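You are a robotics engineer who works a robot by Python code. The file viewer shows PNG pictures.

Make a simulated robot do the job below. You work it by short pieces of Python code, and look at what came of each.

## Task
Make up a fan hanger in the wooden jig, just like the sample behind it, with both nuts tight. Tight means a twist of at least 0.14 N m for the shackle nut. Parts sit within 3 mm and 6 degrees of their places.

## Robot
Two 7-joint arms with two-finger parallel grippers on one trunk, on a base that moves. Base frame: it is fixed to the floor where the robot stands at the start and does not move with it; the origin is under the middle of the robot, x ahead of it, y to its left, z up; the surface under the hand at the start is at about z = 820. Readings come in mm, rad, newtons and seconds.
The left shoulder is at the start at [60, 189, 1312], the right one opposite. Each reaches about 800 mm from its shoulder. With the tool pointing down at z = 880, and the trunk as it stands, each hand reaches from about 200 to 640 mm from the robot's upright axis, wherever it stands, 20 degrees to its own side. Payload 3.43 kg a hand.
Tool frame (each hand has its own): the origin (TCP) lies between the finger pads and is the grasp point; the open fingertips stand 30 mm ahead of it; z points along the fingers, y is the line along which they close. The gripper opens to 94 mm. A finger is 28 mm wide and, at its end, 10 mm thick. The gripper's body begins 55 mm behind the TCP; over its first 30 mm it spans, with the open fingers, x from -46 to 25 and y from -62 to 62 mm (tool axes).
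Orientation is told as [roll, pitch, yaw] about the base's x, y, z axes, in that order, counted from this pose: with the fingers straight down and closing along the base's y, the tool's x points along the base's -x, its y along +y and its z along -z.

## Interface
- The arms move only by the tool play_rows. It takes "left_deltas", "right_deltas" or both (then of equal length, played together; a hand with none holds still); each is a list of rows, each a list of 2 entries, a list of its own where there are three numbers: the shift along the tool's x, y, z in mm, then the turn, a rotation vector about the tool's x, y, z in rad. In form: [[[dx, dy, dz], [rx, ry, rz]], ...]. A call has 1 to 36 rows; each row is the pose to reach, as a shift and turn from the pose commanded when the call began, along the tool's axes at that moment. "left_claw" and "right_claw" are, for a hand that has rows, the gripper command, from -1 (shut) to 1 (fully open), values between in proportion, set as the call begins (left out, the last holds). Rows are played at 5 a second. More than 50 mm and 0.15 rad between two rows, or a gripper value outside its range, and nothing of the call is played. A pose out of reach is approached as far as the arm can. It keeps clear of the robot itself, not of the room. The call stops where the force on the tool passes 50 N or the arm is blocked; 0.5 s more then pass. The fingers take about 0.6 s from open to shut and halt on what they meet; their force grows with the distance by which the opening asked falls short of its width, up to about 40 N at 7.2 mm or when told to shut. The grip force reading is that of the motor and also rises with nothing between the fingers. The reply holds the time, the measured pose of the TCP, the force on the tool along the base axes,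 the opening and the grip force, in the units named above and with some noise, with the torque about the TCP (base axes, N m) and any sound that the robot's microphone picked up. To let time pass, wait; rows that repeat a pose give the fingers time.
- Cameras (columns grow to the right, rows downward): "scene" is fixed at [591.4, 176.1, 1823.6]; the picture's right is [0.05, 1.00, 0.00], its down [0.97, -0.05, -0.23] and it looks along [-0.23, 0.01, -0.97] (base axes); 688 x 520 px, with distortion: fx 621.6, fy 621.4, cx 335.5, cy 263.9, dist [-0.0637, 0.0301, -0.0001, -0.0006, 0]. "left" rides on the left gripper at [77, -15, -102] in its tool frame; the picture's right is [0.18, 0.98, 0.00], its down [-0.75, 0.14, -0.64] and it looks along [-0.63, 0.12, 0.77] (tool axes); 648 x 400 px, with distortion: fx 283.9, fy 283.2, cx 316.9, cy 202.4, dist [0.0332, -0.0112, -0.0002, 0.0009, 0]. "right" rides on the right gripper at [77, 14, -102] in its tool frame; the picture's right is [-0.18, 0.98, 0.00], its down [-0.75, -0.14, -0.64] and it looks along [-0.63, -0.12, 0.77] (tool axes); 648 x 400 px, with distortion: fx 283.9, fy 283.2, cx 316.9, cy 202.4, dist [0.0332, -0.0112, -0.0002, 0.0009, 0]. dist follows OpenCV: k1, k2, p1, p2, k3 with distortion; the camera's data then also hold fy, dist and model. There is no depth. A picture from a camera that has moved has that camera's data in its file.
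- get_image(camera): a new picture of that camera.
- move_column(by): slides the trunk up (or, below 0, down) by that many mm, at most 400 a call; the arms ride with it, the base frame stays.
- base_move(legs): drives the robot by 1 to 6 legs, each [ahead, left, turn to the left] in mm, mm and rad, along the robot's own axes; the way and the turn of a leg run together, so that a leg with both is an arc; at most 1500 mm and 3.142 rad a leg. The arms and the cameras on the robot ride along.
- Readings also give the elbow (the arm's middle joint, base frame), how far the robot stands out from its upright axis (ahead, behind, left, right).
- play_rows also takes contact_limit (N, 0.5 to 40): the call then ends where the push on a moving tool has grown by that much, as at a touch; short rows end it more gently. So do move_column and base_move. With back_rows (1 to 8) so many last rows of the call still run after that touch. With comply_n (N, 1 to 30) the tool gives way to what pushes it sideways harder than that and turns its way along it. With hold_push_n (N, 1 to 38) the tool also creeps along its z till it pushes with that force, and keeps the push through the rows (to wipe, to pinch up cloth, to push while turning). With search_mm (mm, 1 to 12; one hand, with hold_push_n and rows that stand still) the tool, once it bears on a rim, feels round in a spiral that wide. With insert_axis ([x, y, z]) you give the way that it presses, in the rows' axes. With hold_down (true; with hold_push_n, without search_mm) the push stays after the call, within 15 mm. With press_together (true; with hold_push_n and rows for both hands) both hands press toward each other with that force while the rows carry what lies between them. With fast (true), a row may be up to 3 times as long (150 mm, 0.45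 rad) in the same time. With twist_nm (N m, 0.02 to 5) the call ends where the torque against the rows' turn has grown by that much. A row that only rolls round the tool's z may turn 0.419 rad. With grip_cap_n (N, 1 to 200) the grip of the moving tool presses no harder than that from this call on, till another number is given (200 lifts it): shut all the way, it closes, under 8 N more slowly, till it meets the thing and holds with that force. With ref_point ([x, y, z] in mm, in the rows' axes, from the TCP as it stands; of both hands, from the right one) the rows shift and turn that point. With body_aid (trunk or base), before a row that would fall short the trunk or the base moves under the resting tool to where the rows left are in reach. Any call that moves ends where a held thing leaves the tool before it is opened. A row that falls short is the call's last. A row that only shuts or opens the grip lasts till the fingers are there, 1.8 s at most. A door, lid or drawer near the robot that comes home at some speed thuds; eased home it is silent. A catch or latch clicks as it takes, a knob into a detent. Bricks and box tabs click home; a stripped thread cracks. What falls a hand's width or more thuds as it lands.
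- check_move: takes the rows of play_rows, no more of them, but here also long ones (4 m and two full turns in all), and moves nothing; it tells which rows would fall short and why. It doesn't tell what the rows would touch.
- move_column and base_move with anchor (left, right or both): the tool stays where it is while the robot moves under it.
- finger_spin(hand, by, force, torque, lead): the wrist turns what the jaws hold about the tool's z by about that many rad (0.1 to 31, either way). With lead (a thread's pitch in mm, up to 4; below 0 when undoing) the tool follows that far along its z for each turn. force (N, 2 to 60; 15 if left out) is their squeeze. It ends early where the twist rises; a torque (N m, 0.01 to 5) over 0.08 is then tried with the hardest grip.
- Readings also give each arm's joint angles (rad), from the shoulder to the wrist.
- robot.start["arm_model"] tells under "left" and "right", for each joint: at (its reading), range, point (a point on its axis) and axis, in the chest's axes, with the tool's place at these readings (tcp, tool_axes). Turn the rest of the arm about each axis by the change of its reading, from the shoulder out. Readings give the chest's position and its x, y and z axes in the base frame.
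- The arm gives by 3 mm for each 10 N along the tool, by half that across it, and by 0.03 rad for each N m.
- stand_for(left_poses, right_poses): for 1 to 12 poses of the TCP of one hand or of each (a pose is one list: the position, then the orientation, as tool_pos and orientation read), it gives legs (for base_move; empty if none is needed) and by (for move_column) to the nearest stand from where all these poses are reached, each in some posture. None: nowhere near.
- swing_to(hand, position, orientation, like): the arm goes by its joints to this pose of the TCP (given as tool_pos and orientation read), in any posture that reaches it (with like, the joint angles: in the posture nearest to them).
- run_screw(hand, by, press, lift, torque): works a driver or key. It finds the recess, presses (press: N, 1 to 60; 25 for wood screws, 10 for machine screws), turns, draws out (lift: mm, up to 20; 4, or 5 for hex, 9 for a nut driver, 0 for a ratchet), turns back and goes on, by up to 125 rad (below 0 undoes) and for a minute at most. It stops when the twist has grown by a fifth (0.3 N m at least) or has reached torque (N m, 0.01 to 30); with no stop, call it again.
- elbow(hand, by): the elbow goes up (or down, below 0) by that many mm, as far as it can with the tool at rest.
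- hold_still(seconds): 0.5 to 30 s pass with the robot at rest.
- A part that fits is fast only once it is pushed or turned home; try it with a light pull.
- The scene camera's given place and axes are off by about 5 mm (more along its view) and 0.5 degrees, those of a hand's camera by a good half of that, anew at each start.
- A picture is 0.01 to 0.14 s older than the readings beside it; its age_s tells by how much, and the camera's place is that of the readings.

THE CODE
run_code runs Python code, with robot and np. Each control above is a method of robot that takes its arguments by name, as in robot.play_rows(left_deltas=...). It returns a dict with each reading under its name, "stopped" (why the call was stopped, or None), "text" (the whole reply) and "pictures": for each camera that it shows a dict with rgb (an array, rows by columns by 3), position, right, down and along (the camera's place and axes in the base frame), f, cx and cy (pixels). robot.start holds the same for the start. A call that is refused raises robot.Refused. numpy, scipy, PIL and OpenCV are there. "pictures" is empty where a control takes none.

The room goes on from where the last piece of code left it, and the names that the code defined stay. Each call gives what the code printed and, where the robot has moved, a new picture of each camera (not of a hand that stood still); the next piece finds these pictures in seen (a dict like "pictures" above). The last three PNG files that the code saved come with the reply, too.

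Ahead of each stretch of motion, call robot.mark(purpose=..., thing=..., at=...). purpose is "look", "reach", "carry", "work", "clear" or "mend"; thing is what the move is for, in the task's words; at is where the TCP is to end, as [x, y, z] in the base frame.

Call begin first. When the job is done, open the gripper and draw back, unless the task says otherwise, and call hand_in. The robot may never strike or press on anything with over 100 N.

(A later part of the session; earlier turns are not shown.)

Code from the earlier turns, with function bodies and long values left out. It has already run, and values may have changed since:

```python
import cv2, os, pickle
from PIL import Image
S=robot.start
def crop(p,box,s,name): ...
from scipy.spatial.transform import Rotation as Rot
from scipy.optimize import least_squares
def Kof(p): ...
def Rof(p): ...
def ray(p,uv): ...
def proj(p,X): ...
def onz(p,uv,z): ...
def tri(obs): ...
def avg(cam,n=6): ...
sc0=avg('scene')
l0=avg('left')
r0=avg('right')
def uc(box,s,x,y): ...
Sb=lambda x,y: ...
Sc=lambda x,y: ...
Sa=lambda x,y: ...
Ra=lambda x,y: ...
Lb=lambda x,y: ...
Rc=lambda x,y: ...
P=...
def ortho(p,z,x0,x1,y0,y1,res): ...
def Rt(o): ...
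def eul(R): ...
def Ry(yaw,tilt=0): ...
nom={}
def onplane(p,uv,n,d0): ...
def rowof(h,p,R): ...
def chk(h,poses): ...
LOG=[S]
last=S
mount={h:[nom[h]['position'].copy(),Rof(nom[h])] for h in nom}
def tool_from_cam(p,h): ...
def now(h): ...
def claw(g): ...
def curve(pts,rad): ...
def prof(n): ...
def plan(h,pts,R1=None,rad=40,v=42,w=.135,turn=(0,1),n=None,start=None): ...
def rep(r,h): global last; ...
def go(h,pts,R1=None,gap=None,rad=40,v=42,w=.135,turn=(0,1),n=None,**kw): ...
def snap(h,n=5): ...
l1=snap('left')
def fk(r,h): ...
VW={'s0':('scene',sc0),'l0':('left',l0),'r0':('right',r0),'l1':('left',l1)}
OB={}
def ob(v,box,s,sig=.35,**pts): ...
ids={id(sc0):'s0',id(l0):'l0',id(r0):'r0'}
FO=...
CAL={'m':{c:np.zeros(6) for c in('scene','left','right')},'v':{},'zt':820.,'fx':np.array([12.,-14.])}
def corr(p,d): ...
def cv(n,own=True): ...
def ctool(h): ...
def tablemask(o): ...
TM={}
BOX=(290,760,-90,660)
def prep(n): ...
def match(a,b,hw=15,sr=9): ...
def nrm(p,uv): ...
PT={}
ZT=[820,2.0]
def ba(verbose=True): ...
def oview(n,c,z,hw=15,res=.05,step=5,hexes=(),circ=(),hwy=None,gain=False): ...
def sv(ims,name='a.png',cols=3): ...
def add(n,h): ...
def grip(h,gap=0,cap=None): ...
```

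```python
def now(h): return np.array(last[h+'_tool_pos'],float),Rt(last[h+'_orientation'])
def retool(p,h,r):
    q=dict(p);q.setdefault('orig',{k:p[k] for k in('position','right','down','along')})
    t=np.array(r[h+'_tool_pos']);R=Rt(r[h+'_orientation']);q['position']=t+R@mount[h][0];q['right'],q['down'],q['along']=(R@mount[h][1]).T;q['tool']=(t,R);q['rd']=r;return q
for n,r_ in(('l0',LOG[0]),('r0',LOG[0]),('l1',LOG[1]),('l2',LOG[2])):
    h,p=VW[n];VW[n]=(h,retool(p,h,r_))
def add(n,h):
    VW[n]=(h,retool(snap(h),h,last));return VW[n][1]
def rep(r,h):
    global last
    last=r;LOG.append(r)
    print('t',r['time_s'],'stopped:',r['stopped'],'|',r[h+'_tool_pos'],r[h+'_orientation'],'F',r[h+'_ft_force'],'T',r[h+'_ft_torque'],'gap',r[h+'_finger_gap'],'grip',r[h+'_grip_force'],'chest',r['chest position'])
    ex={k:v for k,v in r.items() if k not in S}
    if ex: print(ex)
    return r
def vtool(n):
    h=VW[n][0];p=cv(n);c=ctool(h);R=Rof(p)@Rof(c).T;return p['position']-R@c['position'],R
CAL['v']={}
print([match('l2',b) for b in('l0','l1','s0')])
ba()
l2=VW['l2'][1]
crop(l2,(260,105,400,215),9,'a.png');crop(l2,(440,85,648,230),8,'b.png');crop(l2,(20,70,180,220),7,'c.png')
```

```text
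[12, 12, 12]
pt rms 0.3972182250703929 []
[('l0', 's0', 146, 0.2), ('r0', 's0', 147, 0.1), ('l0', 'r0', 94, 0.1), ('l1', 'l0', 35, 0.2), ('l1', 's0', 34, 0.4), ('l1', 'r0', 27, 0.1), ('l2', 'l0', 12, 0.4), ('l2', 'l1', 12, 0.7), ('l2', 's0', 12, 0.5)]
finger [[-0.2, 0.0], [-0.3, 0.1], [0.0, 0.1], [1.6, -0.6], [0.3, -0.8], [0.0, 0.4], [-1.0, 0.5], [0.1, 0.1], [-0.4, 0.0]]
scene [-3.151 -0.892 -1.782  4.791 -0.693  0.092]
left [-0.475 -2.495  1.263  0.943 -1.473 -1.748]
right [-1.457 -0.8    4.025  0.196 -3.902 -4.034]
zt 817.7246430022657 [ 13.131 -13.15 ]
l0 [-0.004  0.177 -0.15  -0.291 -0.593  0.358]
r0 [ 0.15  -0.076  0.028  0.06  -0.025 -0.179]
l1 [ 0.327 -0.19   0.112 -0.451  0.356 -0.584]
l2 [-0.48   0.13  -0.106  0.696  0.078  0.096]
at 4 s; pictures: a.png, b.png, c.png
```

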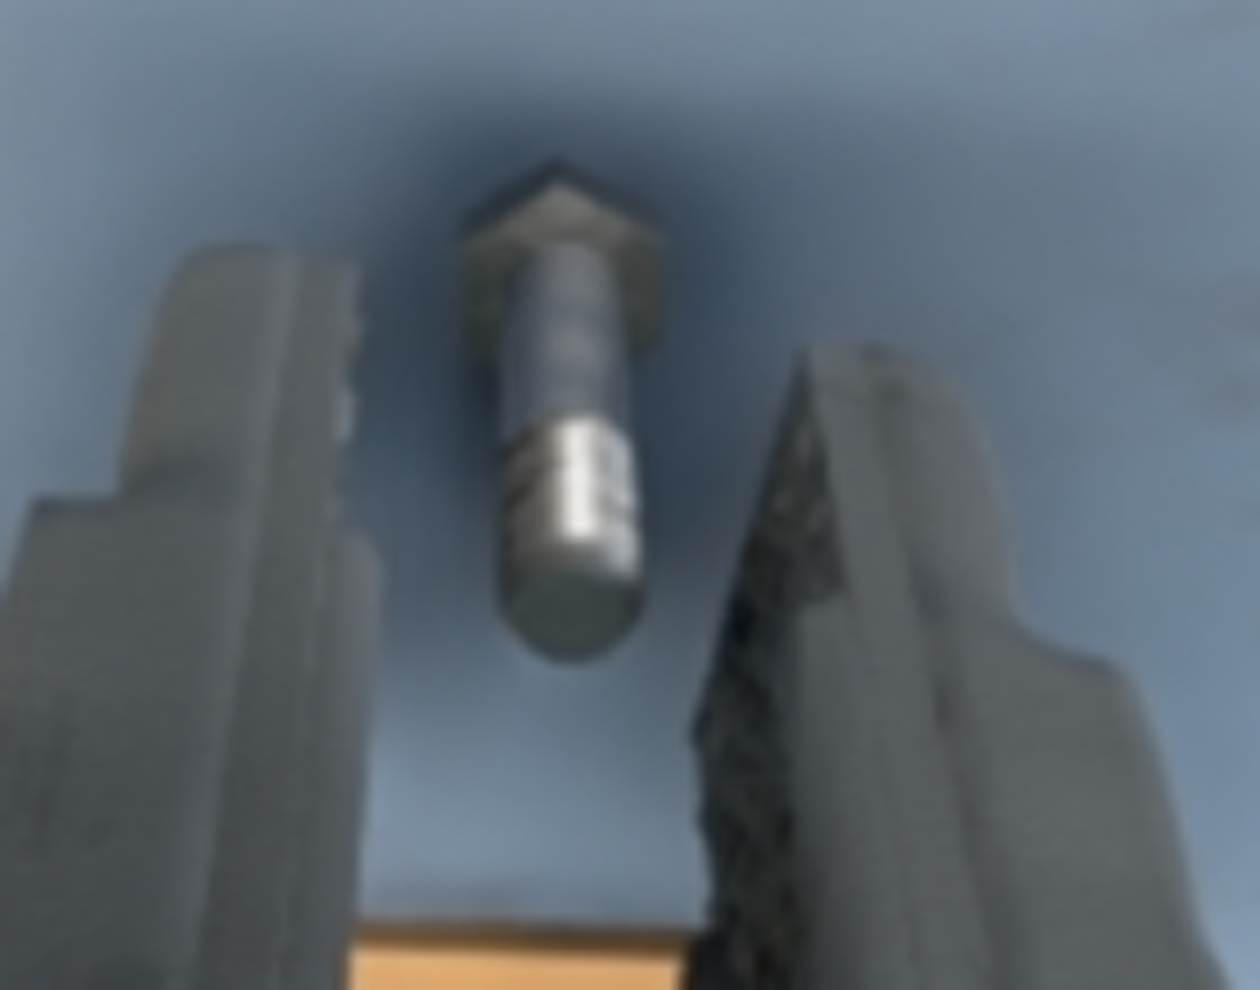

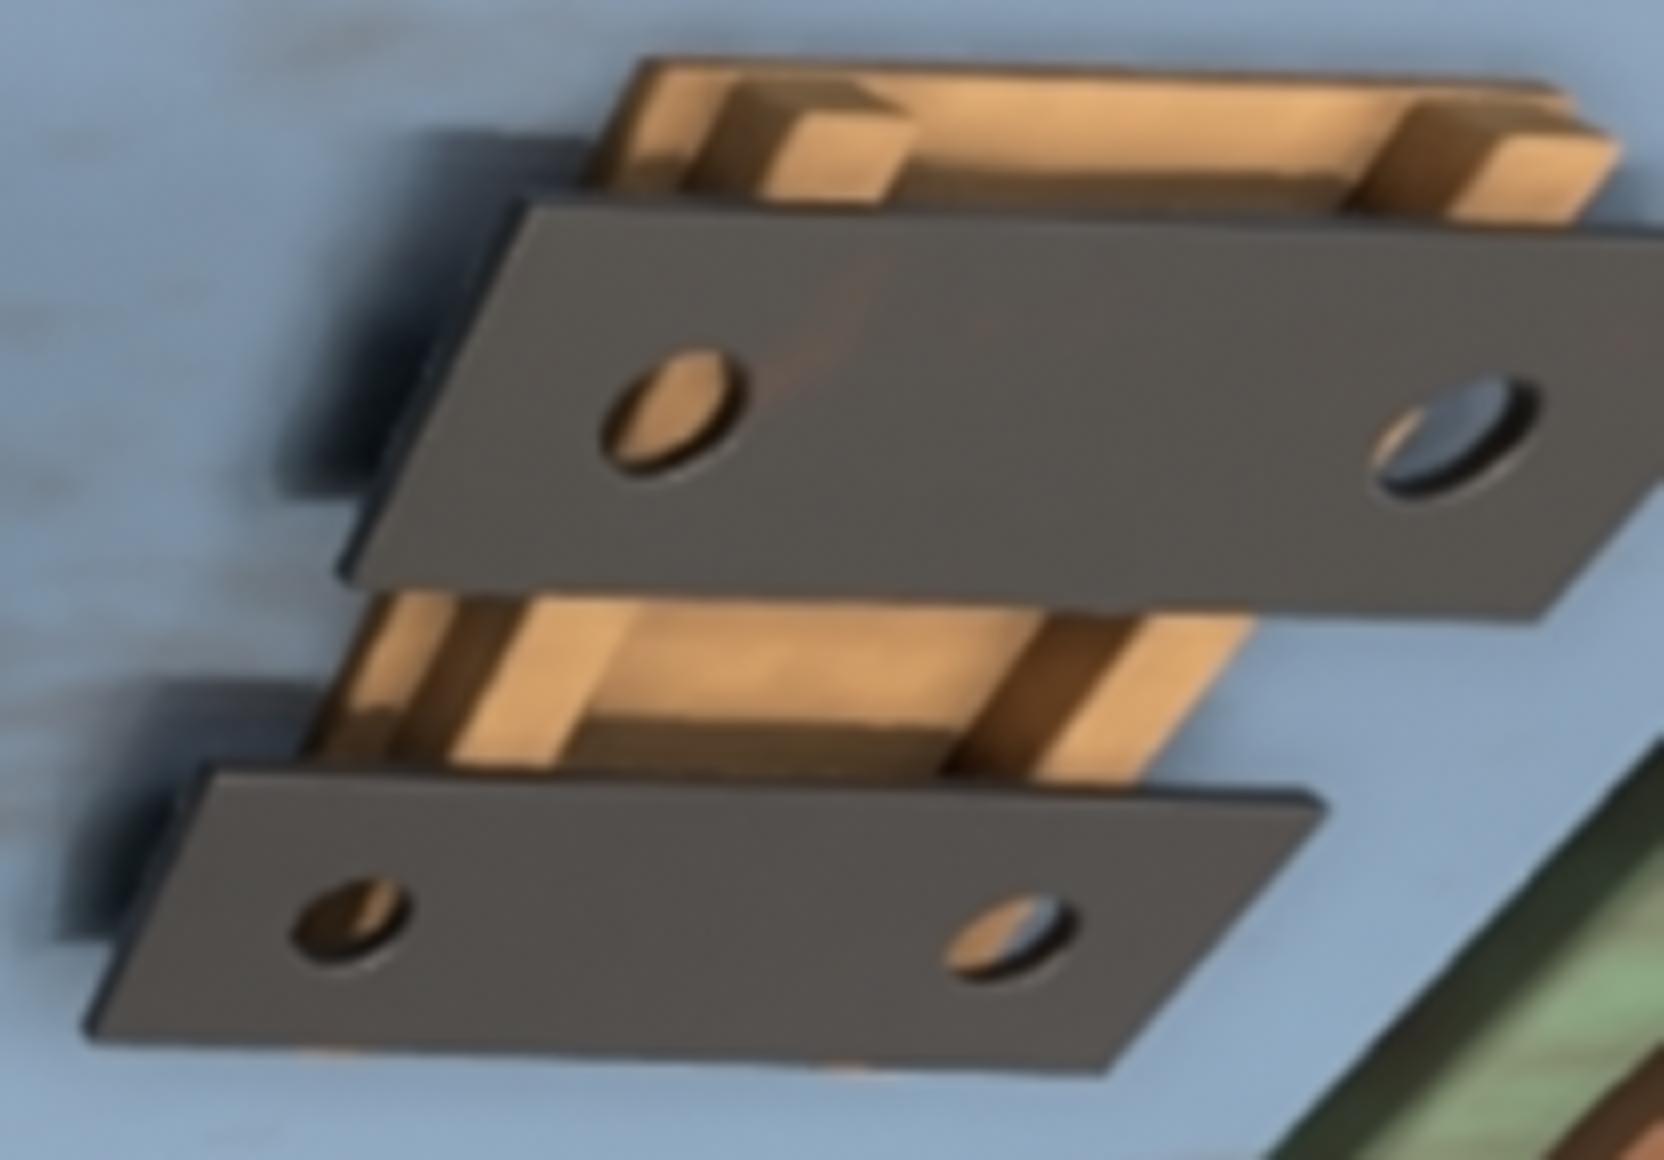

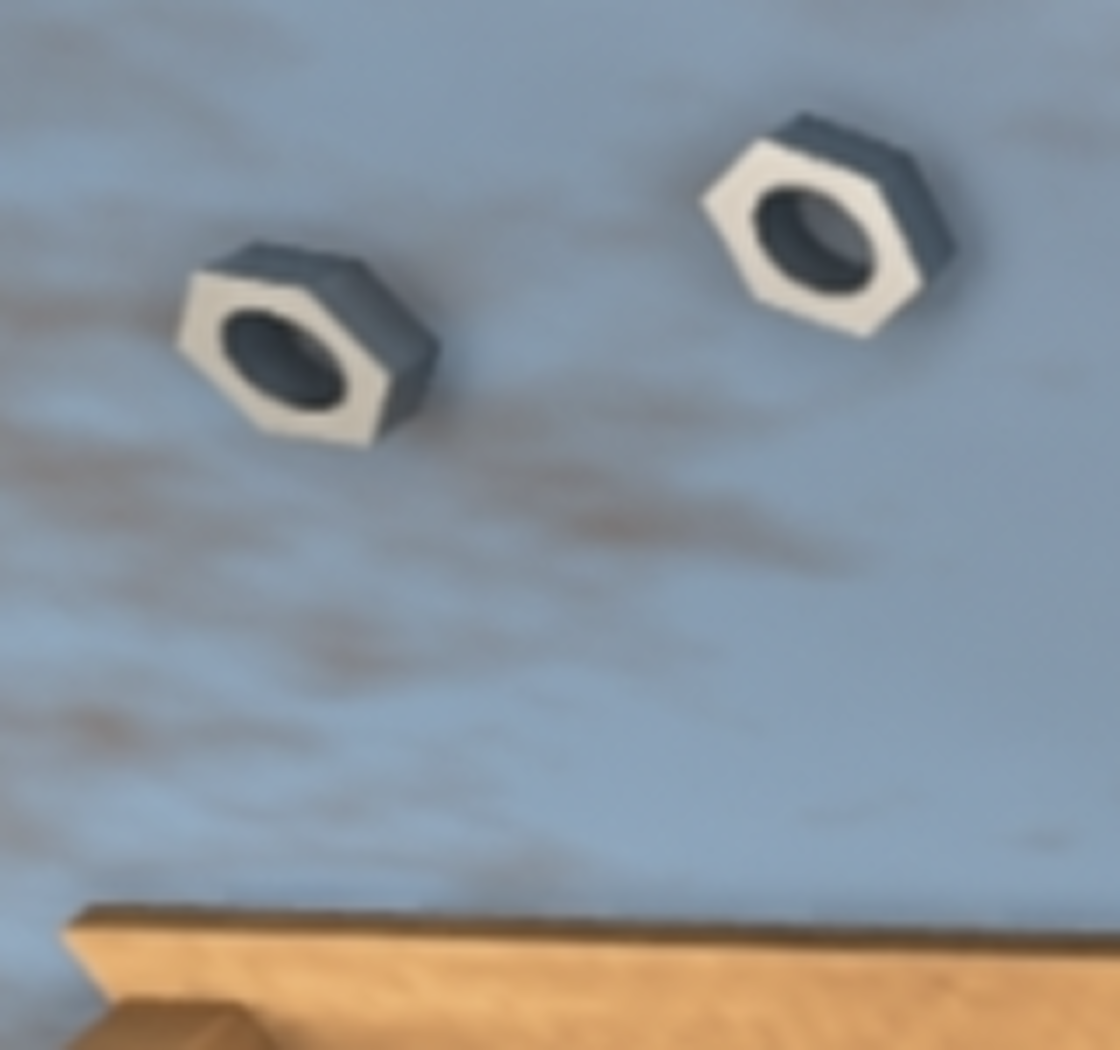

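```python
ob('l2',(440,85),8,p1a=(531,208),p1c=(1539,626),p1d=(351,587),p2a=(216,772),p2b=(1330,809),p2c=(1106,1077),p2d=(94,1042),p1h1=(676,413),p1h2=(1456,438),p2h1=(352,922),p2h2=(1013,941))
ob('l2',(20,70),7,nut1=(283,360),nut2=(814,239),baseNL=(62,928))
ob('l2',(260,105),9,bolt2tip=(571,612),b2v=(560,178)); ob('l1',(250,70),9,b2v=(596,131))
FO+= [('left',uc((260,105),9,357,262),-11.9,1),('left',uc((260,105),9,805,346),11.9,1)]
ba()
print(PT['bolt2tip'],PT['b2v'],vtool('l2')[0],PT['pockB'],PT['blkNR'])
grip('left')
p=add('l3','left')
sv([oview('l2',(372,404),823,hexes=[(371.3,404,13,8)],gain=True),oview('l3',(372,404),823,hexes=[(371.3,404,13,8)],gain=True)])
crop(p,(260,105,400,215),9,'b.png')
```

```text
pt rms 0.39081368787877674 []
[('l0', 's0', 146, 0.2), ('r0', 's0', 147, 0.1), ('l0', 'r0', 94, 0.1), ('l1', 'l0', 35, 0.2), ('l1', 's0', 34, 0.4), ('l1', 'r0', 27, 0.1), ('l2', 'l0', 12, 0.4), ('l2', 'l1', 12, 0.7), ('l2', 's0', 12, 0.5)]
finger [[-0.2, 0.1], [-0.3, -0.0], [0.0, 0.2], [1.6, -0.7], [0.3, -0.7], [-0.0, 0.4], [-1.0, 0.5], [0.1, 0.1], [-0.4, -0.0], [0.3, -0.8], [-0.2, 0.8]]
scene [-3.139 -0.658 -1.524  4.844 -0.652  0.108]
left [-0.476 -2.536  1.546  0.955 -1.408 -1.828]
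right [-1.369 -0.878  4.295  0.204 -3.905 -4.015]
zt 817.4961367134927 [ 13.141 -13.123]
l0 [ 0.     0.176 -0.141 -0.294 -0.672  0.461]
r0 [ 0.144 -0.069  0.039  0.052 -0.035 -0.178]
l1 [ 0.337 -0.186  0.115 -0.461  0.264 -0.468]
l2 [-0.484  0.128 -0.138  0.718  0.253 -0.08 ]
[371.102 404.203 859.523] [364.1   402.669 821.656] [374.822 403.244 873.331] [457.189 416.817 871.812] [432.909 437.511 869.904]
t 4.1 stopped: None | [374.7, 403.6, 873.1] [-0.001, 0.004, 0.0] F [0.7, -0.4, 0.2] T [0.02, -0.01, 0.03] gap 6.6 grip 40.1 chest [2.8, 1.9, 1312.7]
{'left_mean force': [-0.13, -0.06, 0.29], 'right_mean force': [0.17, 0.17, -0.35], "left joints allow a turn about the tool's z of": [2.443, -3.491]}
at 4 s; pictures: scene, left, a.png, b.png
```

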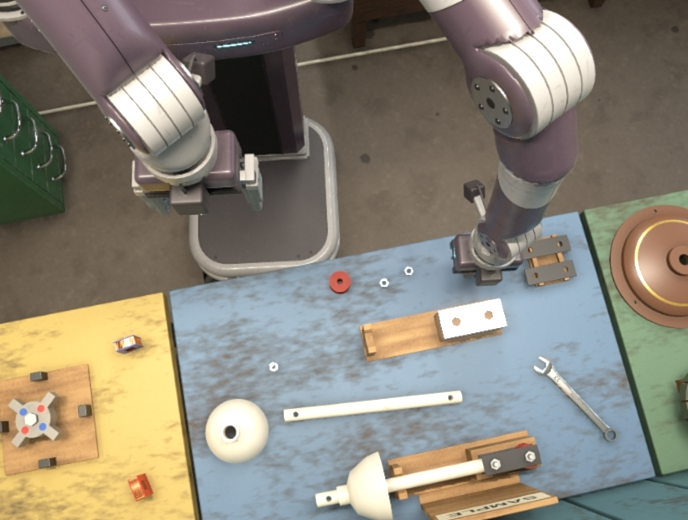

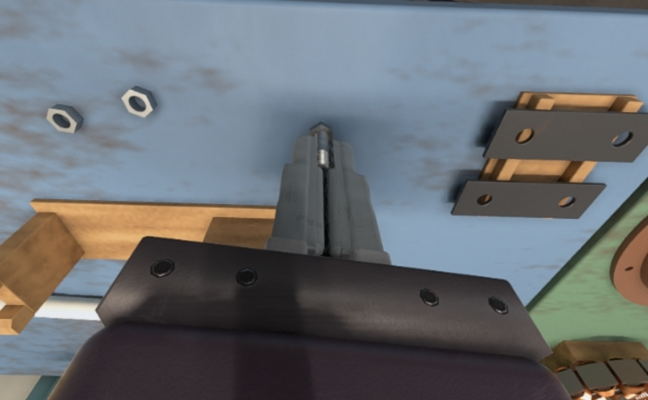

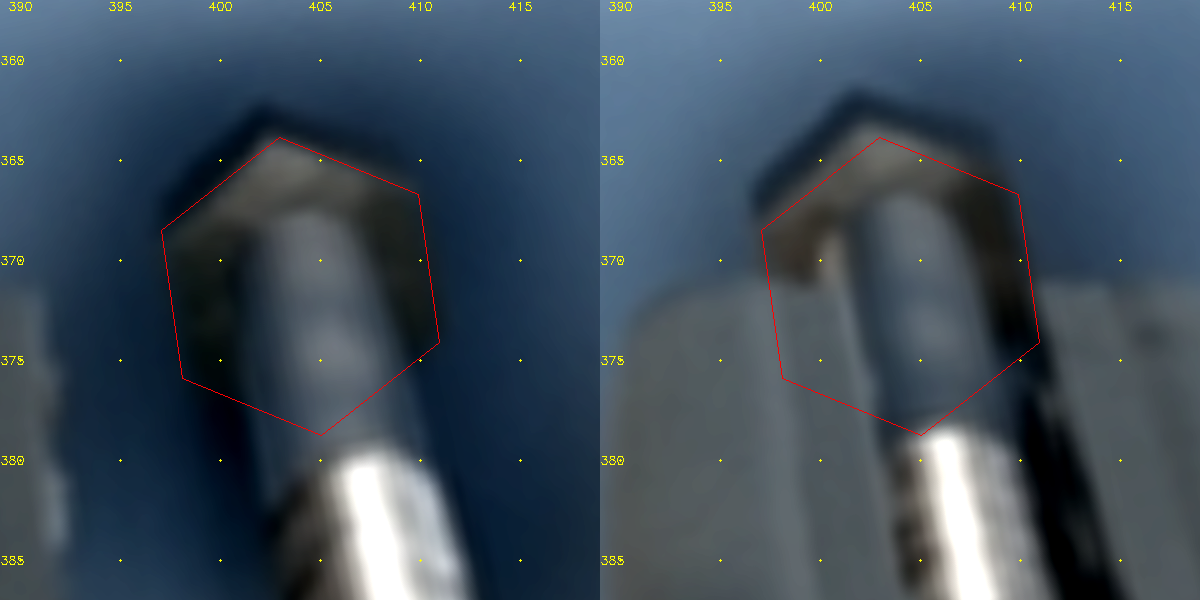

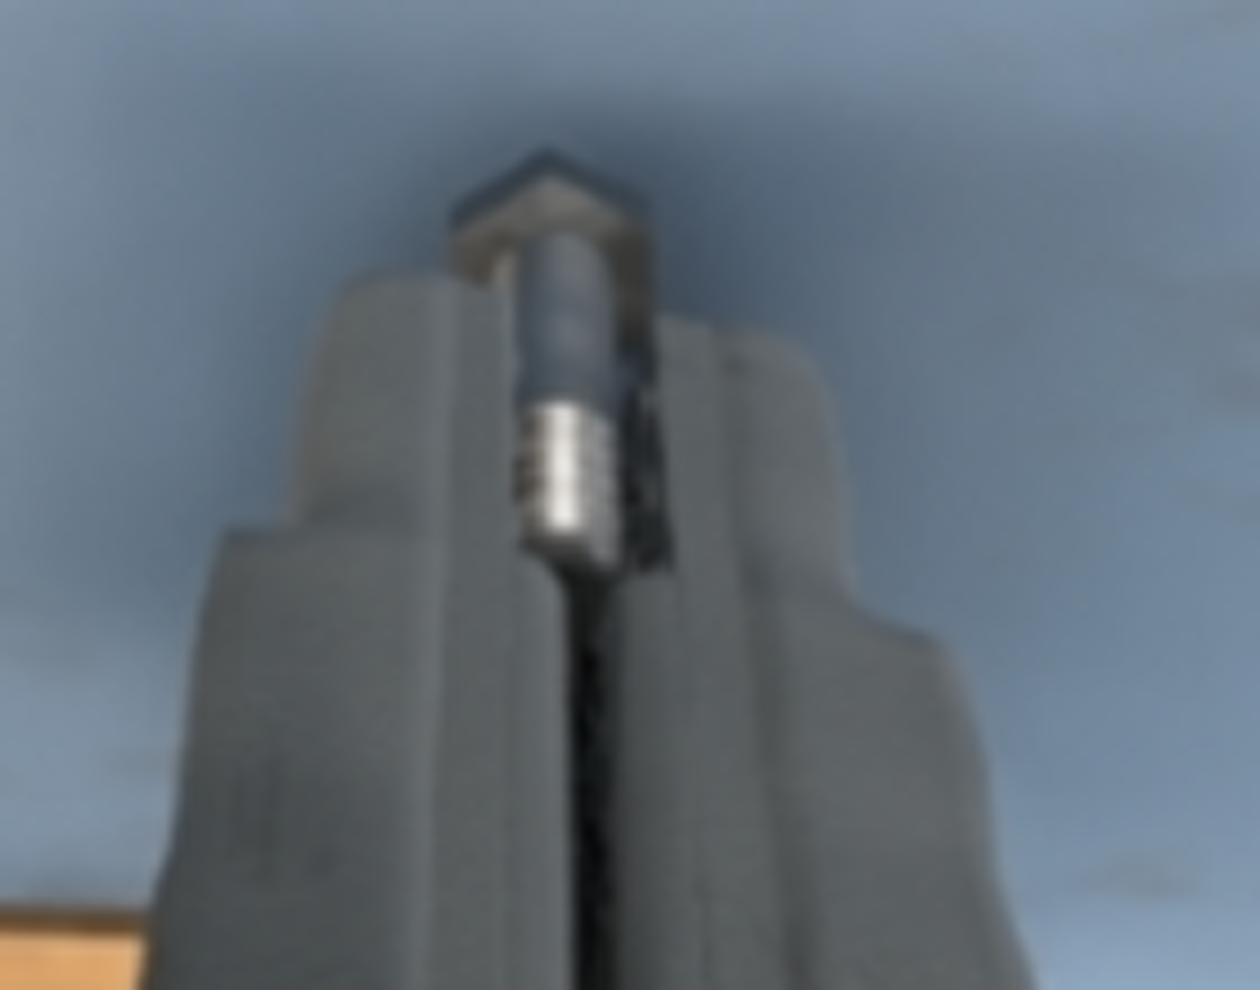

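```python
from scipy.ndimage import map_coordinates
def samp(p,X):
    uv=proj(p,X.reshape(-1,3));im=p['rgb'].astype(float)
    x0=int(max(0,uv[:,0].min()-8));y0=int(max(0,uv[:,1].min()-8));im=im[y0:int(uv[:,1].max()+9),x0:int(uv[:,0].max()+9)]
    return np.stack([map_coordinates(im[...,k],[uv[:,1]-y0,uv[:,0]-x0],order=3,mode='nearest') for k in range(3)],-1).reshape(X.shape[:-1]+(3,))
def edgefit(p,model,x0,sr=1.2,pol=0,its=4,thr=4):
    x=np.array(x0,float)
    for it in range(its):
        X,N=model(x);ts=np.linspace(-sr,sr,41)
        I=samp(p,X[:,None]+ts[None,:,None]*N[:,None]);G=np.gradient(I,ts,axis=1)
        g=np.linalg.norm(G,axis=2)/1.73 if pol==0 else pol*G.mean(2)
        k=g.argmax(1);gm=g.max(1);ok=(k>0)&(k<40)&(gm>thr);E=X+ts[k][:,None]*N
        s=least_squares(lambda y:np.r_[((model(y)[0]-E)*N).sum(1)[ok],(y-x)*1e-3],x,loss='soft_l1',f_scale=.1);x=s.x
    return x,round(float(np.sqrt((s.fun**2).mean())),2),int(ok.sum()),len(ok)
def hexm(z,sides=range(6),af=None):
    def m(x):
        a=np.radians(x[2]+30+60*np.repeat(list(sides),7));A=af or x[3];t=np.tile(np.linspace(-.2,.2,7),len(list(sides)))*A
        N=np.c_[np.cos(a),np.sin(a),0*a];T=np.c_[-np.sin(a),np.cos(a),0*a]
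        return np.array([x[0],x[1],z])+N*A/2+T*t[:,None],N
    return m
def circm(z,a0=0,a1=360,d=None):
    def m(x):
        a=np.radians(np.linspace(a0,a1,40,endpoint=False));N=np.c_[np.cos(a),np.sin(a),0*a]
        return np.array([x[0],x[1],z])+N*(d or x[2])/2,N
    return m
print(edgefit(cv('l1'),hexm(822,[1,2,3,4]),[371.3,404.2,10,13],pol=-1))
print(edgefit(cv('l1'),hexm(822,[2,3],13),[371.3,404.2,10],pol=-1))
print(edgefit(cv('l2'),hexm(822,[2,3],13),[371.3,404.2,10],pol=-1))
print(edgefit(cv('l3'),hexm(822,[2,3],13),[370.7,403.7,10],pol=-1))
print(edgefit(cv('l1'),hexm(870.5),[458,416.8,8,13.5]),edgefit(cv('l0'),hexm(870.5),[458,416.8,8,13.5]))
robot.mark(purpose='carry',thing='bolt',at=[462,416.6,921])
go('left',[[375,403.6,968],[462,416.6,975],[462,416.6,956]],Ry(-0.04),v=30,rad=[45,18])
p=add('l4','left');crop(p,(130,60,400,200),7,'a.png')
```

```text
(array([371.407, 404.26 ,  13.548,  12.677]), 0.12, 24, 28)
(array([371.583, 404.343,  14.271]), 0.04, 14, 14)
(array([371.665, 404.347,  13.692]), 0.06, 14, 14)
(array([370.913, 403.957,  12.47 ]), 0.06, 13, 14)
(array([458.405, 416.885,   7.919,  13.449]), 0.18, 42, 42) (array([457.971, 416.737,  10.324,  13.554]), 0.21, 42, 42)
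t 6.2 stopped: None | [461.4, 416.7, 956.1] [0.0, -0.007, -0.041] F [-0.6, -0.7, -0.8] T [-0.01, 0.02, -0.01] gap 6.6 grip 40.0 chest [3.0, 1.9, 1312.7]
{"left joints allow a turn about the tool's z of": [2.443, -3.491]}
at 6 s; pictures: scene, left, a.png
```

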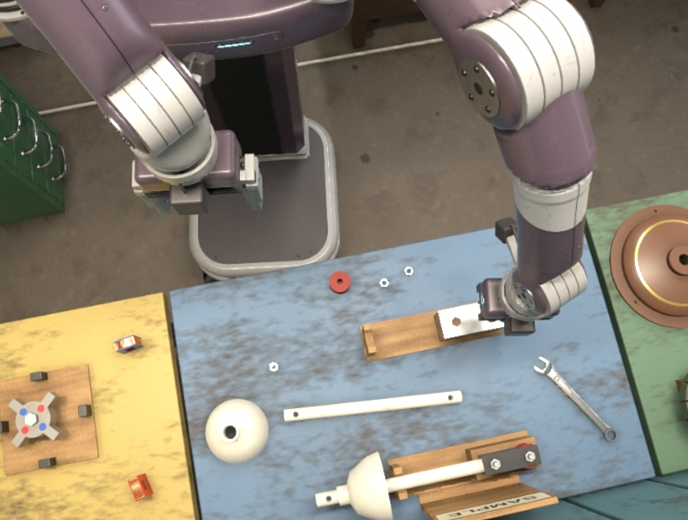

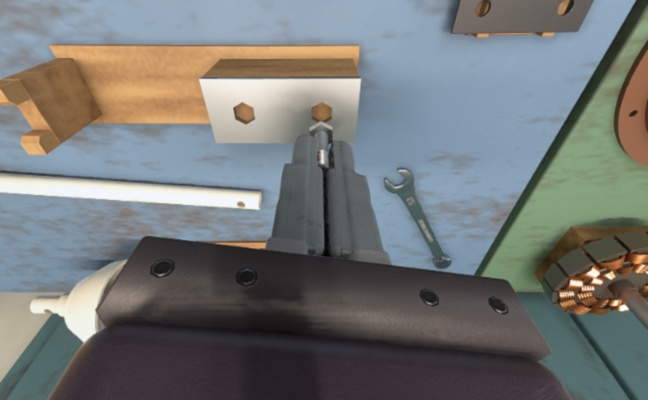

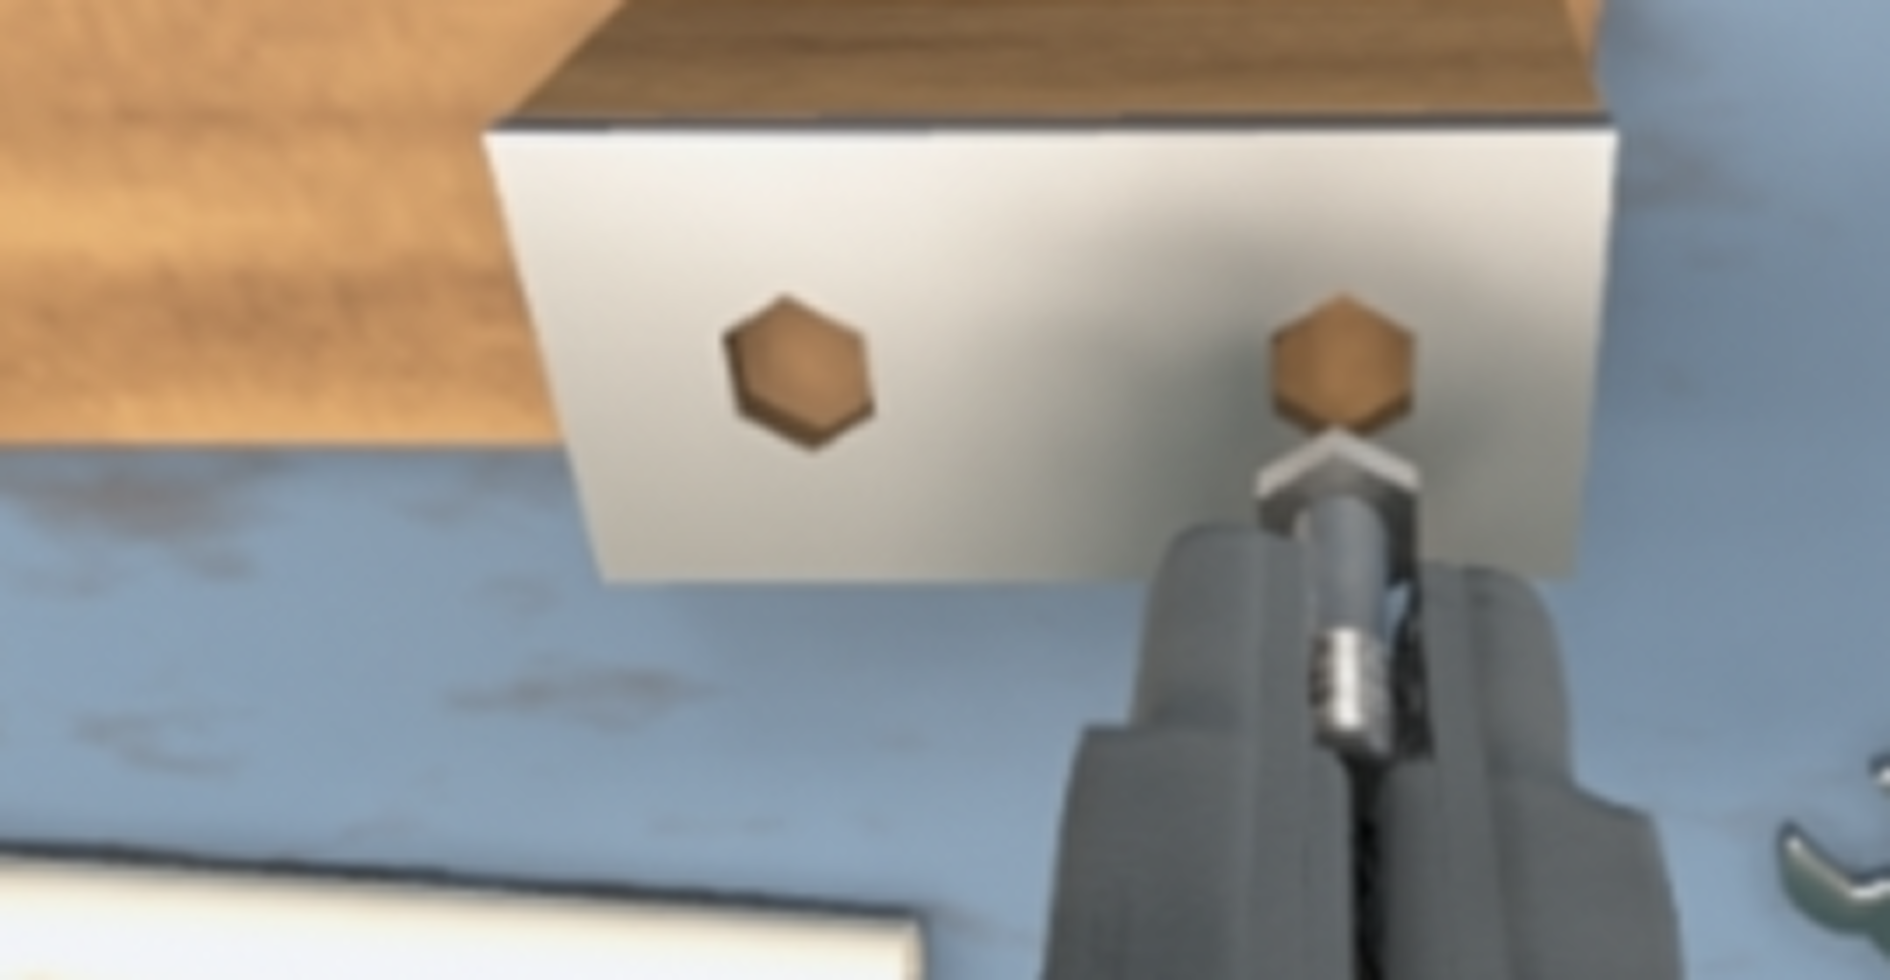

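```python
ob('l4',(130,60),7,blkNL=(484,134),blkNR=(1617,128),blkFR=(1573,578),blkFL=(603,583),pockA=(799,372),pockB=(1343,370))
ob('l4',(0,0),1,sig=.7,baseNL=(50,46.5),baseNR=(360,46),rodhR=(240.5,204.5),p2d=(452,32.5),p2c=(577,32.5),postF=(33,145))
def obw(n,k,X,sig=.25): OB.setdefault(k,{})[n]=(tuple(proj(cv(n),X)[0]),sig)
obw('l1','pockB',[458.4,416.885,870.5]);obw('l0','pockB',[457.97,416.74,870.5])
print([match('l4',b) for b in('l0','l1','s0')],match('l3','l2'))
ba(False)
for k in('blkNL','blkNR','blkFR','blkFL','pockA','pockB'): print(k,PT[k])
t,R=vtool('l4');print(t,eul(R))
zb=np.mean([PT[k][2] for k in('blkNL','blkNR','blkFR','blkFL','pockA','pockB')])
print(zb,edgefit(cv('l4'),hexm(zb),[*PT['pockA'][:2],8,13.5]),edgefit(cv('l4'),hexm(zb,[1,2,3,4]),[*PT['pockB'][:2],8,13.5]))
dz=vtool('l3')[0][2]-CAL['zt'];zh=t[2]-dz;print(dz,zh)
print('bottom',edgefit(cv('l4'),hexm(zh,[2,3],13),[458,417,9],pol=-1,sr=1))
print('top',edgefit(cv('l4'),hexm(zh+5.2,[2,3],13),[458,417,9],pol=1,sr=1))
print('top sides',edgefit(cv('l4'),hexm(zh+5.2,[1,2,3,4]),[458,417,9,13],pol=1,sr=1))
sv([oview('l4',(458,417),zh,hexes=[(458,417,13,8)]),oview('l4',(458,417),zh+5.2,hexes=[(458,417,13,8)]),oview('l4',(458,417),zb,hexes=[(458,417,13.5,8)])])
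```

```text
[35, 24, 41] 17
pt rms 0.47893101948152006 []
scene [-3.007 -0.497 -2.307  4.649 -0.69  -0.342]
left [-0.464 -2.47   1.536  1.281 -1.432 -2.042]
right [-1.408 -0.785  4.367  0.216 -3.555 -4.326]
zt 817.0049203924353 [ 13.115 -13.152]
l2 [-0.204  0.048  0.18   0.736  0.421 -0.131]
l3 [-0.372  0.377 -0.036 -0.699 -0.221 -0.743]
l4 [-0.365 -0.317 -0.802  1.177 -0.433  1.109]
blkNL [447.762 338.75  869.39 ]
blkNR [432.764 437.956 869.841]
blkFR [476.07  444.138 870.278]
blkFL [490.88  345.37  870.648]
pockA [465.24  365.837 870.632]
pockB [457.337 417.169 871.414]
[460.593 416.163 956.412] [ 0.    -0.006 -0.042]
870.3672731287779 (array([465.65 , 365.815,   8.355,  13.412]), 0.06, 42, 42) (array([458.138, 417.309,   8.626,  13.674]), 0.07, 28, 28)
56.41792242614133 899.9942927357096
bottom (array([457.611, 416.598,  10.412]), 0.03, 14, 14)
top (array([457.502, 416.592,  10.266]), 0.04, 14, 14)
top sides (array([457.28 , 416.597,  11.256,  12.638]), 0.07, 27, 28)
at 6 s; pictures: a.png
```

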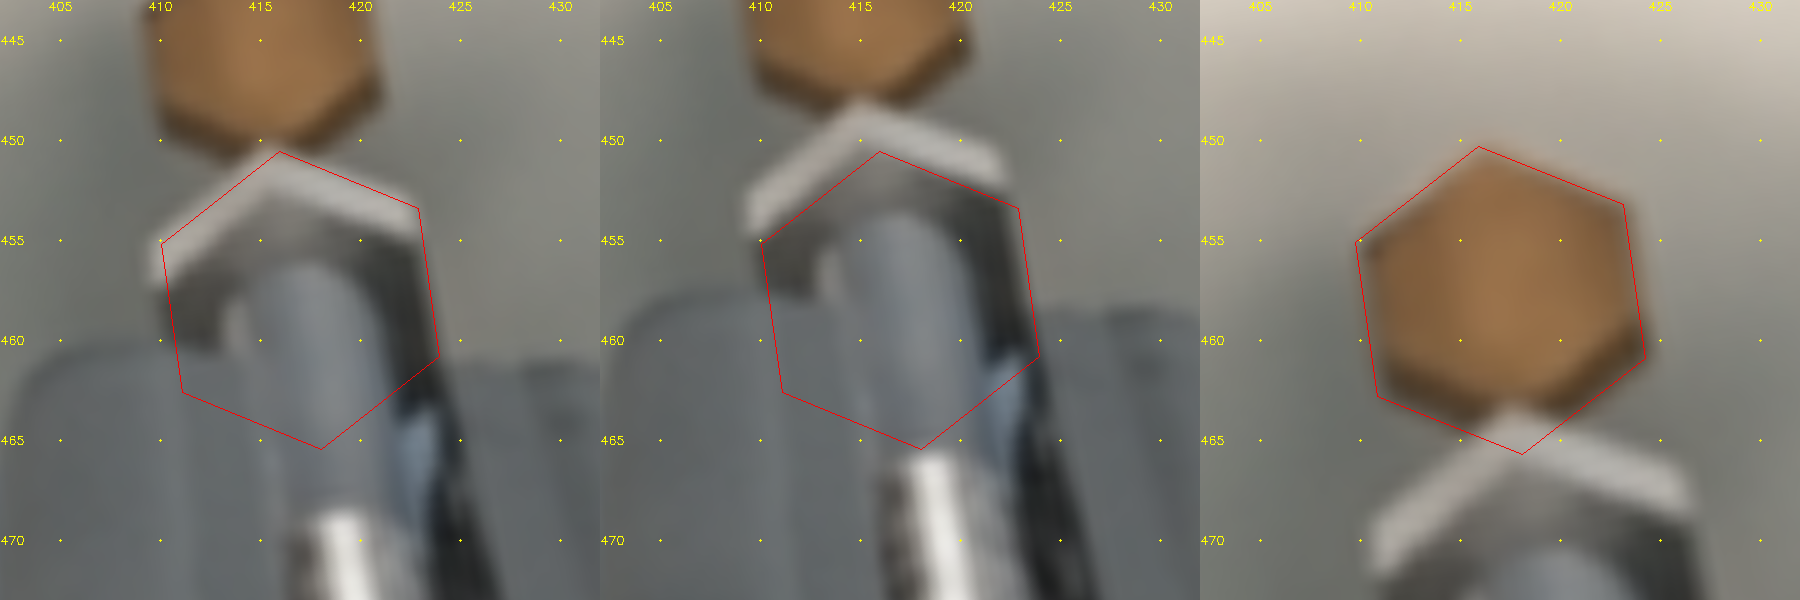

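```python
def tgt(n,X,Xt,R1):
    # TCP (as read) at which the held point X (seen in view n) lies at Xt with tool axes R1
    t,R=vtool(n);tr,Rr=VW[n][1]['tool'];loc=R.T@(np.array(X,float)-t)
    R1v=R1@Rr.T@R
    return np.array(Xt,float)-R1v@loc+(tr-t)
R1=Rt([-0.001,0.003,-0.041-np.radians(2)])
a=tgt('l4',[457.6,416.6,zh],[458.05,417.3,zb+12],R1);b=a-[0,0,12+6.5];print(a,b)
p0,Rn=now('left')
def rows_to(h,poses):
    p0,Rn=now(h);return [[(Rn.T@(np.array(p)-p0)).tolist(),Rot.from_matrix(Rn.T@R).as_rotvec().tolist()] for p,R in poses]
def play(h,poses,gap=None,**kw):
    a={h+'_deltas':rows_to(h,poses)}
    if gap is not None: a[h+'_claw']=claw(gap)
    return rep(robot.play_rows(**a,**kw),h)
robot.mark(purpose='carry',thing='bolt',at=b.tolist())
play('left',[(a-[0,0,d],R1) for d in(0,4.5,8,10.5,12.5,14.5,16.5,18.5)],contact_limit=4)
p=add('l5','left');crop(p,(180,70,420,210),7,'a.png')
```

```text
[462.4   417.309 938.44 ] [462.4   417.309 919.94 ]
t 8.6 stopped: stopped in row 7 (left hand): the force on the tool changed by as much as was asked; the commanded pose now lies on the row's line, as far along as the tool got | [462.4, 416.5, 925.0] [0.0, 0.009, -0.079] F [-0.9, -0.5, 1.2] T [0.03, 0.01, -0.01] gap 6.6 grip 40.2 chest [3.0, 1.9, 1312.7]
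{"left joints allow a turn about the tool's z of": [2.269, -3.491], 'stopped in row 7 (left hand)': "the force on the tool changed by as much as was asked; the commanded pose now lies on the row's line, as far along as the tool got"}
at 9 s; pictures: scene, left, a.png
```

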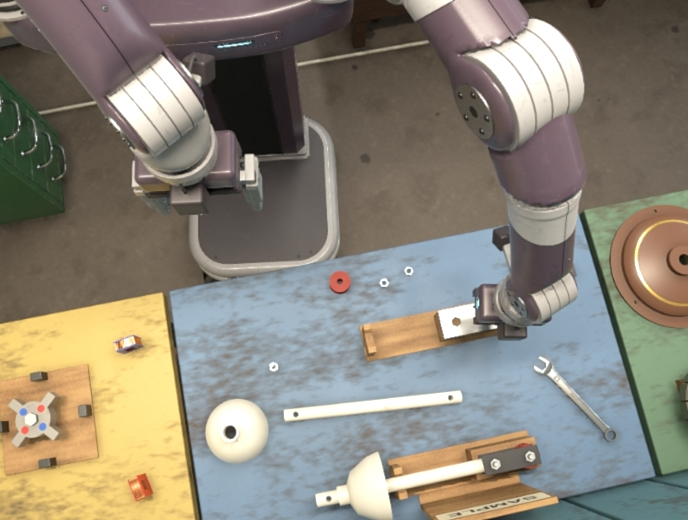

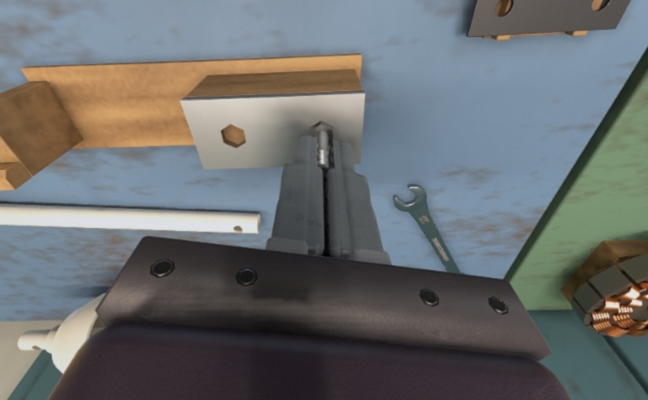

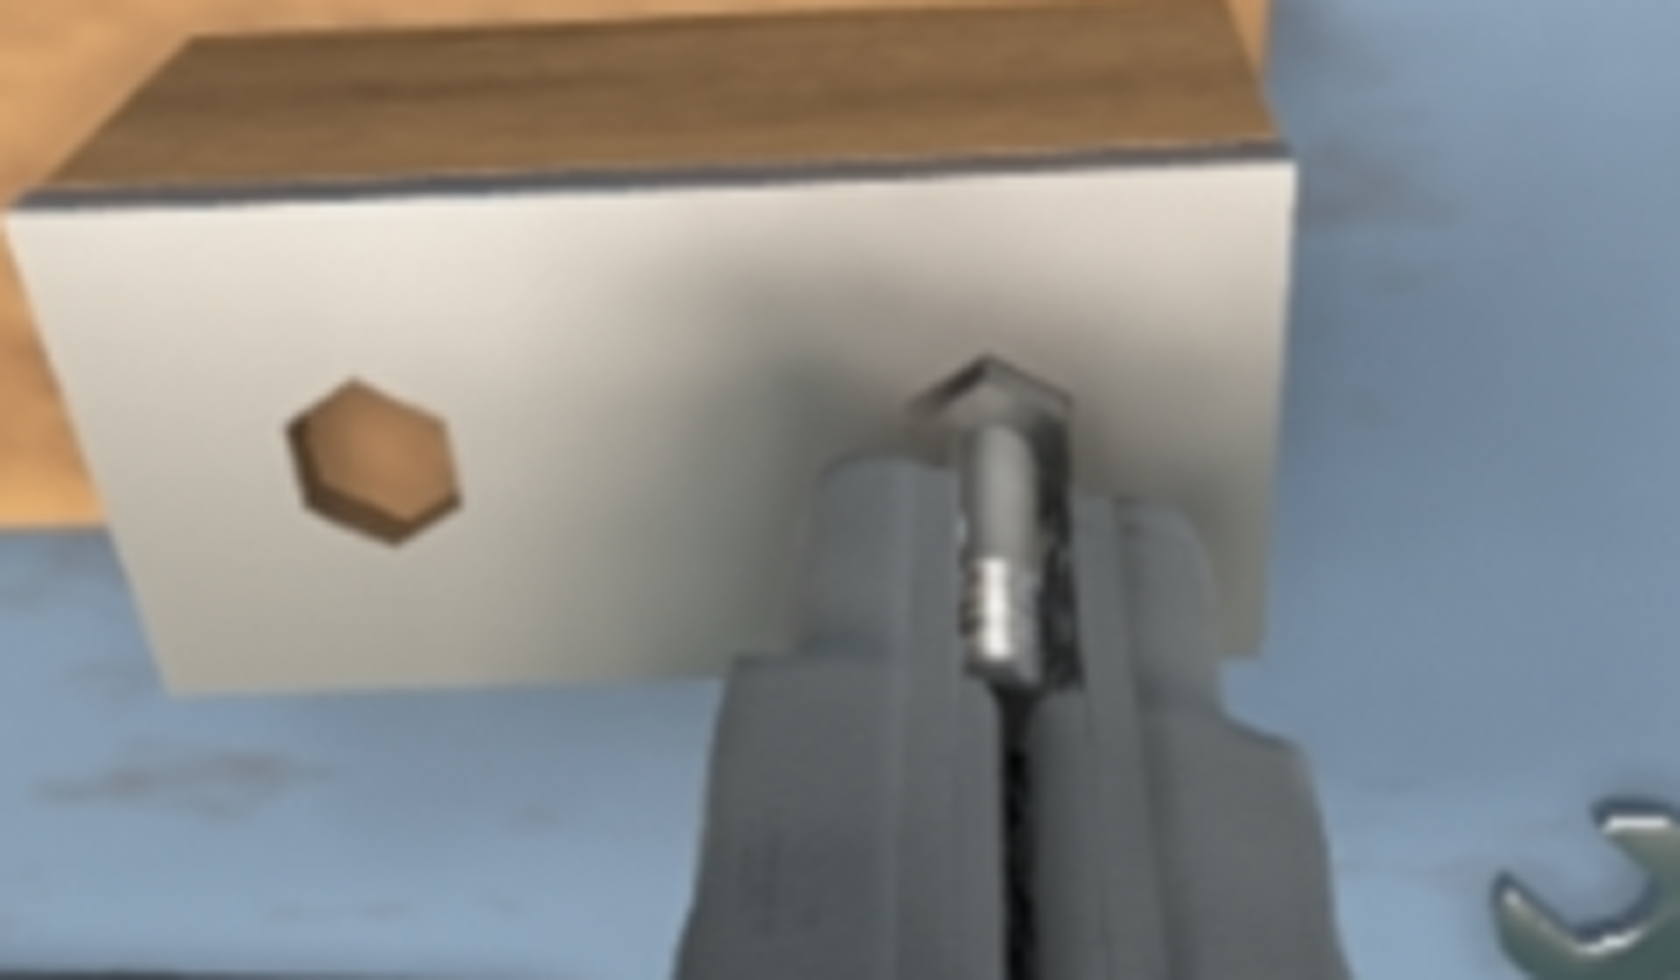

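```python
ob('l5',(180,70),7,blkNL=(2,214),blkNR=(1297,160),blkFR=(1260,656),blkFL=(172,693),pockA=(373,464))
obw('l4','pockB',[458.05,417.3,zb],.15);obw('l4','pockA',[465.65,365.815,zb],.15)
print([match('l5',b) for b in('l0','l4','s0')])
ba(False)
zb=np.mean([PT[k][2] for k in('blkNL','blkNR','blkFR','blkFL','pockA','pockB')]);print(zb)
def rectm(z,sides=(0,1,2,3),rng={},dims=None):
    # x: cx,cy,deg,width(x),length(y); sides 0:+x 1:+y 2:-x 3:-y
    def m(x):
        Xs=[];Ns=[];W,L=dims or x[3:5]
        for s in sides:
            a=np.radians(x[2]+90*s);N=np.array([np.cos(a),np.sin(a),0]);T=np.array([-np.sin(a),np.cos(a),0]);d,l=(W,L) if s%2==0 else (L,W)
            for t in np.linspace(*rng.get(s,(-.45,.45)),16): Xs.append(np.array([x[0],x[1],z])+N*d/2+T*t*l);Ns.append(N)
        return np.array(Xs),np.array(Ns)
    return m
for n in('l4','l5'):
    print(n,edgefit(cv(n),hexm(zb),[*PT['pockA'][:2],8,13.5]),edgefit(cv(n),rectm(zb,rng={0:(-.45,0)}),[461.8,391.5,8.4,44,100],sr=.8))
print(edgefit(cv('l4'),hexm(zb,[1,2,3,4],13.5),[*PT['pockB'][:2],8]))
t4,R4=vtool('l4');zh=t4[2]-(vtool('l3')[0][2]-CAL['zt']);f=edgefit(cv('l4'),hexm(zh,[2,3],13),[458,417,9],pol=-1,sr=1)[0]
loc=R4.T@([f[0],f[1],zh]-t4);t,R=vtool('l5');H=t+R@loc;print(f,loc,H,t,eul(R))
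print(edgefit(cv('l5'),hexm(H[2],[2,3],13),[*H[:2],9],pol=1,sr=1))
sv([oview('l5',(458,417),H[2],hexes=[(458.05,417.3,13.5,8.4)]),oview('l5',(458,417),H[2]+5.2,hexes=[(458.05,417.3,13,8.4)])])
```

```text
[27, 44, 32]
pt rms 0.47853227360120043 []
scene [-3.146 -0.362 -2.505  4.701 -0.623 -0.223]
left [-0.458 -2.503  1.496  1.11  -1.427 -2.022]
right [-1.431 -0.797  4.363  0.234 -3.59  -4.217]
zt 816.7890743438029 [ 13.133 -13.144]
l3 [-0.385  0.33   0.112 -0.612 -0.223 -0.678]
l4 [-0.406 -0.425 -0.649  1.011 -0.444  1.261]
l5 [ 0.091  0.179 -0.757 -0.44   0.225 -0.39 ]
870.1312297918886
l4 (array([465.722, 365.779,   8.492,  13.413]), 0.06, 42, 42) (array([461.814, 391.512,   8.368,  44.108, 100.413]), 0.09, 64, 64)
l5 (array([465.773, 365.735,   8.134,  13.473]), 0.05, 42, 42) (array([461.973, 391.483,   8.389,  44.27 , 100.429]), 0.09, 64, 64)
(array([458.11 , 417.291,   8.748]), 0.09, 28, 28)
[457.674 416.572  10.332] [ 3.307  0.305 56.465] [458.335 417.187 869.299] [462.089 416.585 925.733] [ 0.     0.009 -0.079]
(array([458.069, 417.473,   8.592]), 0.05, 14, 14)
at 9 s; pictures: a.png
```

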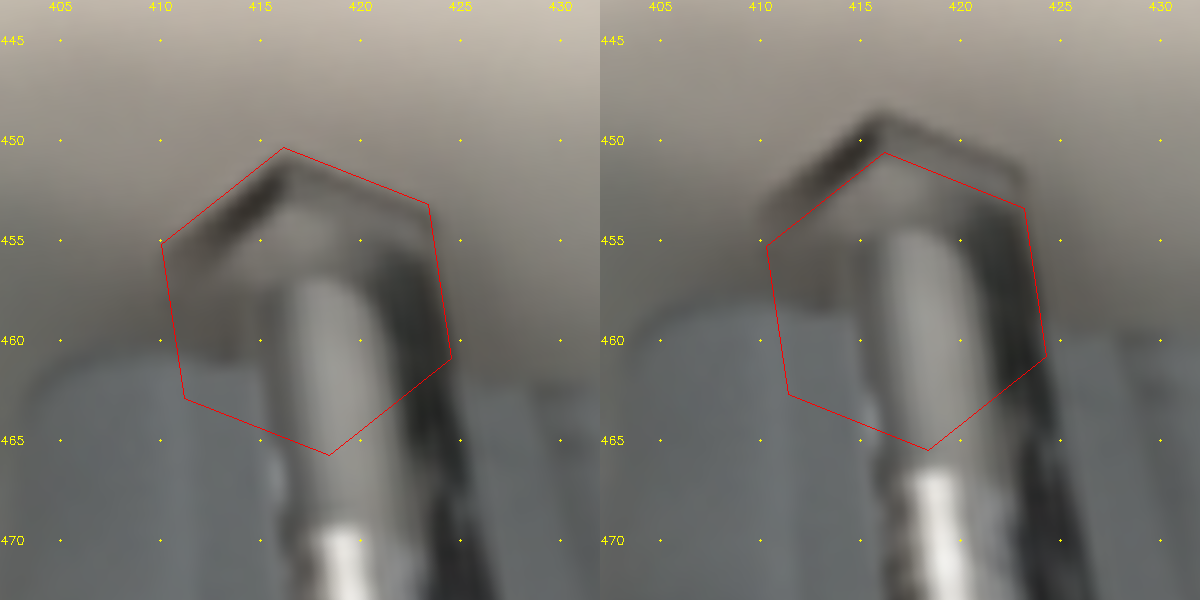

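```python
Z=[[0,0,0],[0,0,0]]
robot.mark(purpose='work',thing='bolt',at=[462.2,416.6,920.5])
r=rep(robot.play_rows(left_deltas=[Z]*3,hold_push_n=6,search_mm=1.5),'left')
p=add('l6','left');crop(p,(180,70,420,210),7,'a.png')
```

```text
t 26.0 stopped: None | [461.7, 415.5, 921.6] [0.005, 0.004, -0.07] F [-0.8, 3.4, 5.0] T [0.11, 0.02, -0.04] gap 6.6 grip 40.1 chest [2.5, 2.4, 1312.7]
{'left_mean force': [-1.17, 0.77, 5.54], 'right_mean force': [0.05, -0.03, 0.01], "left joints allow a turn about the tool's z of": [2.269, -3.491], 'the left tool went since the first touch': [-0.2, -0.2, 0.0]}
at 26 s; pictures: scene, left, a.png
```

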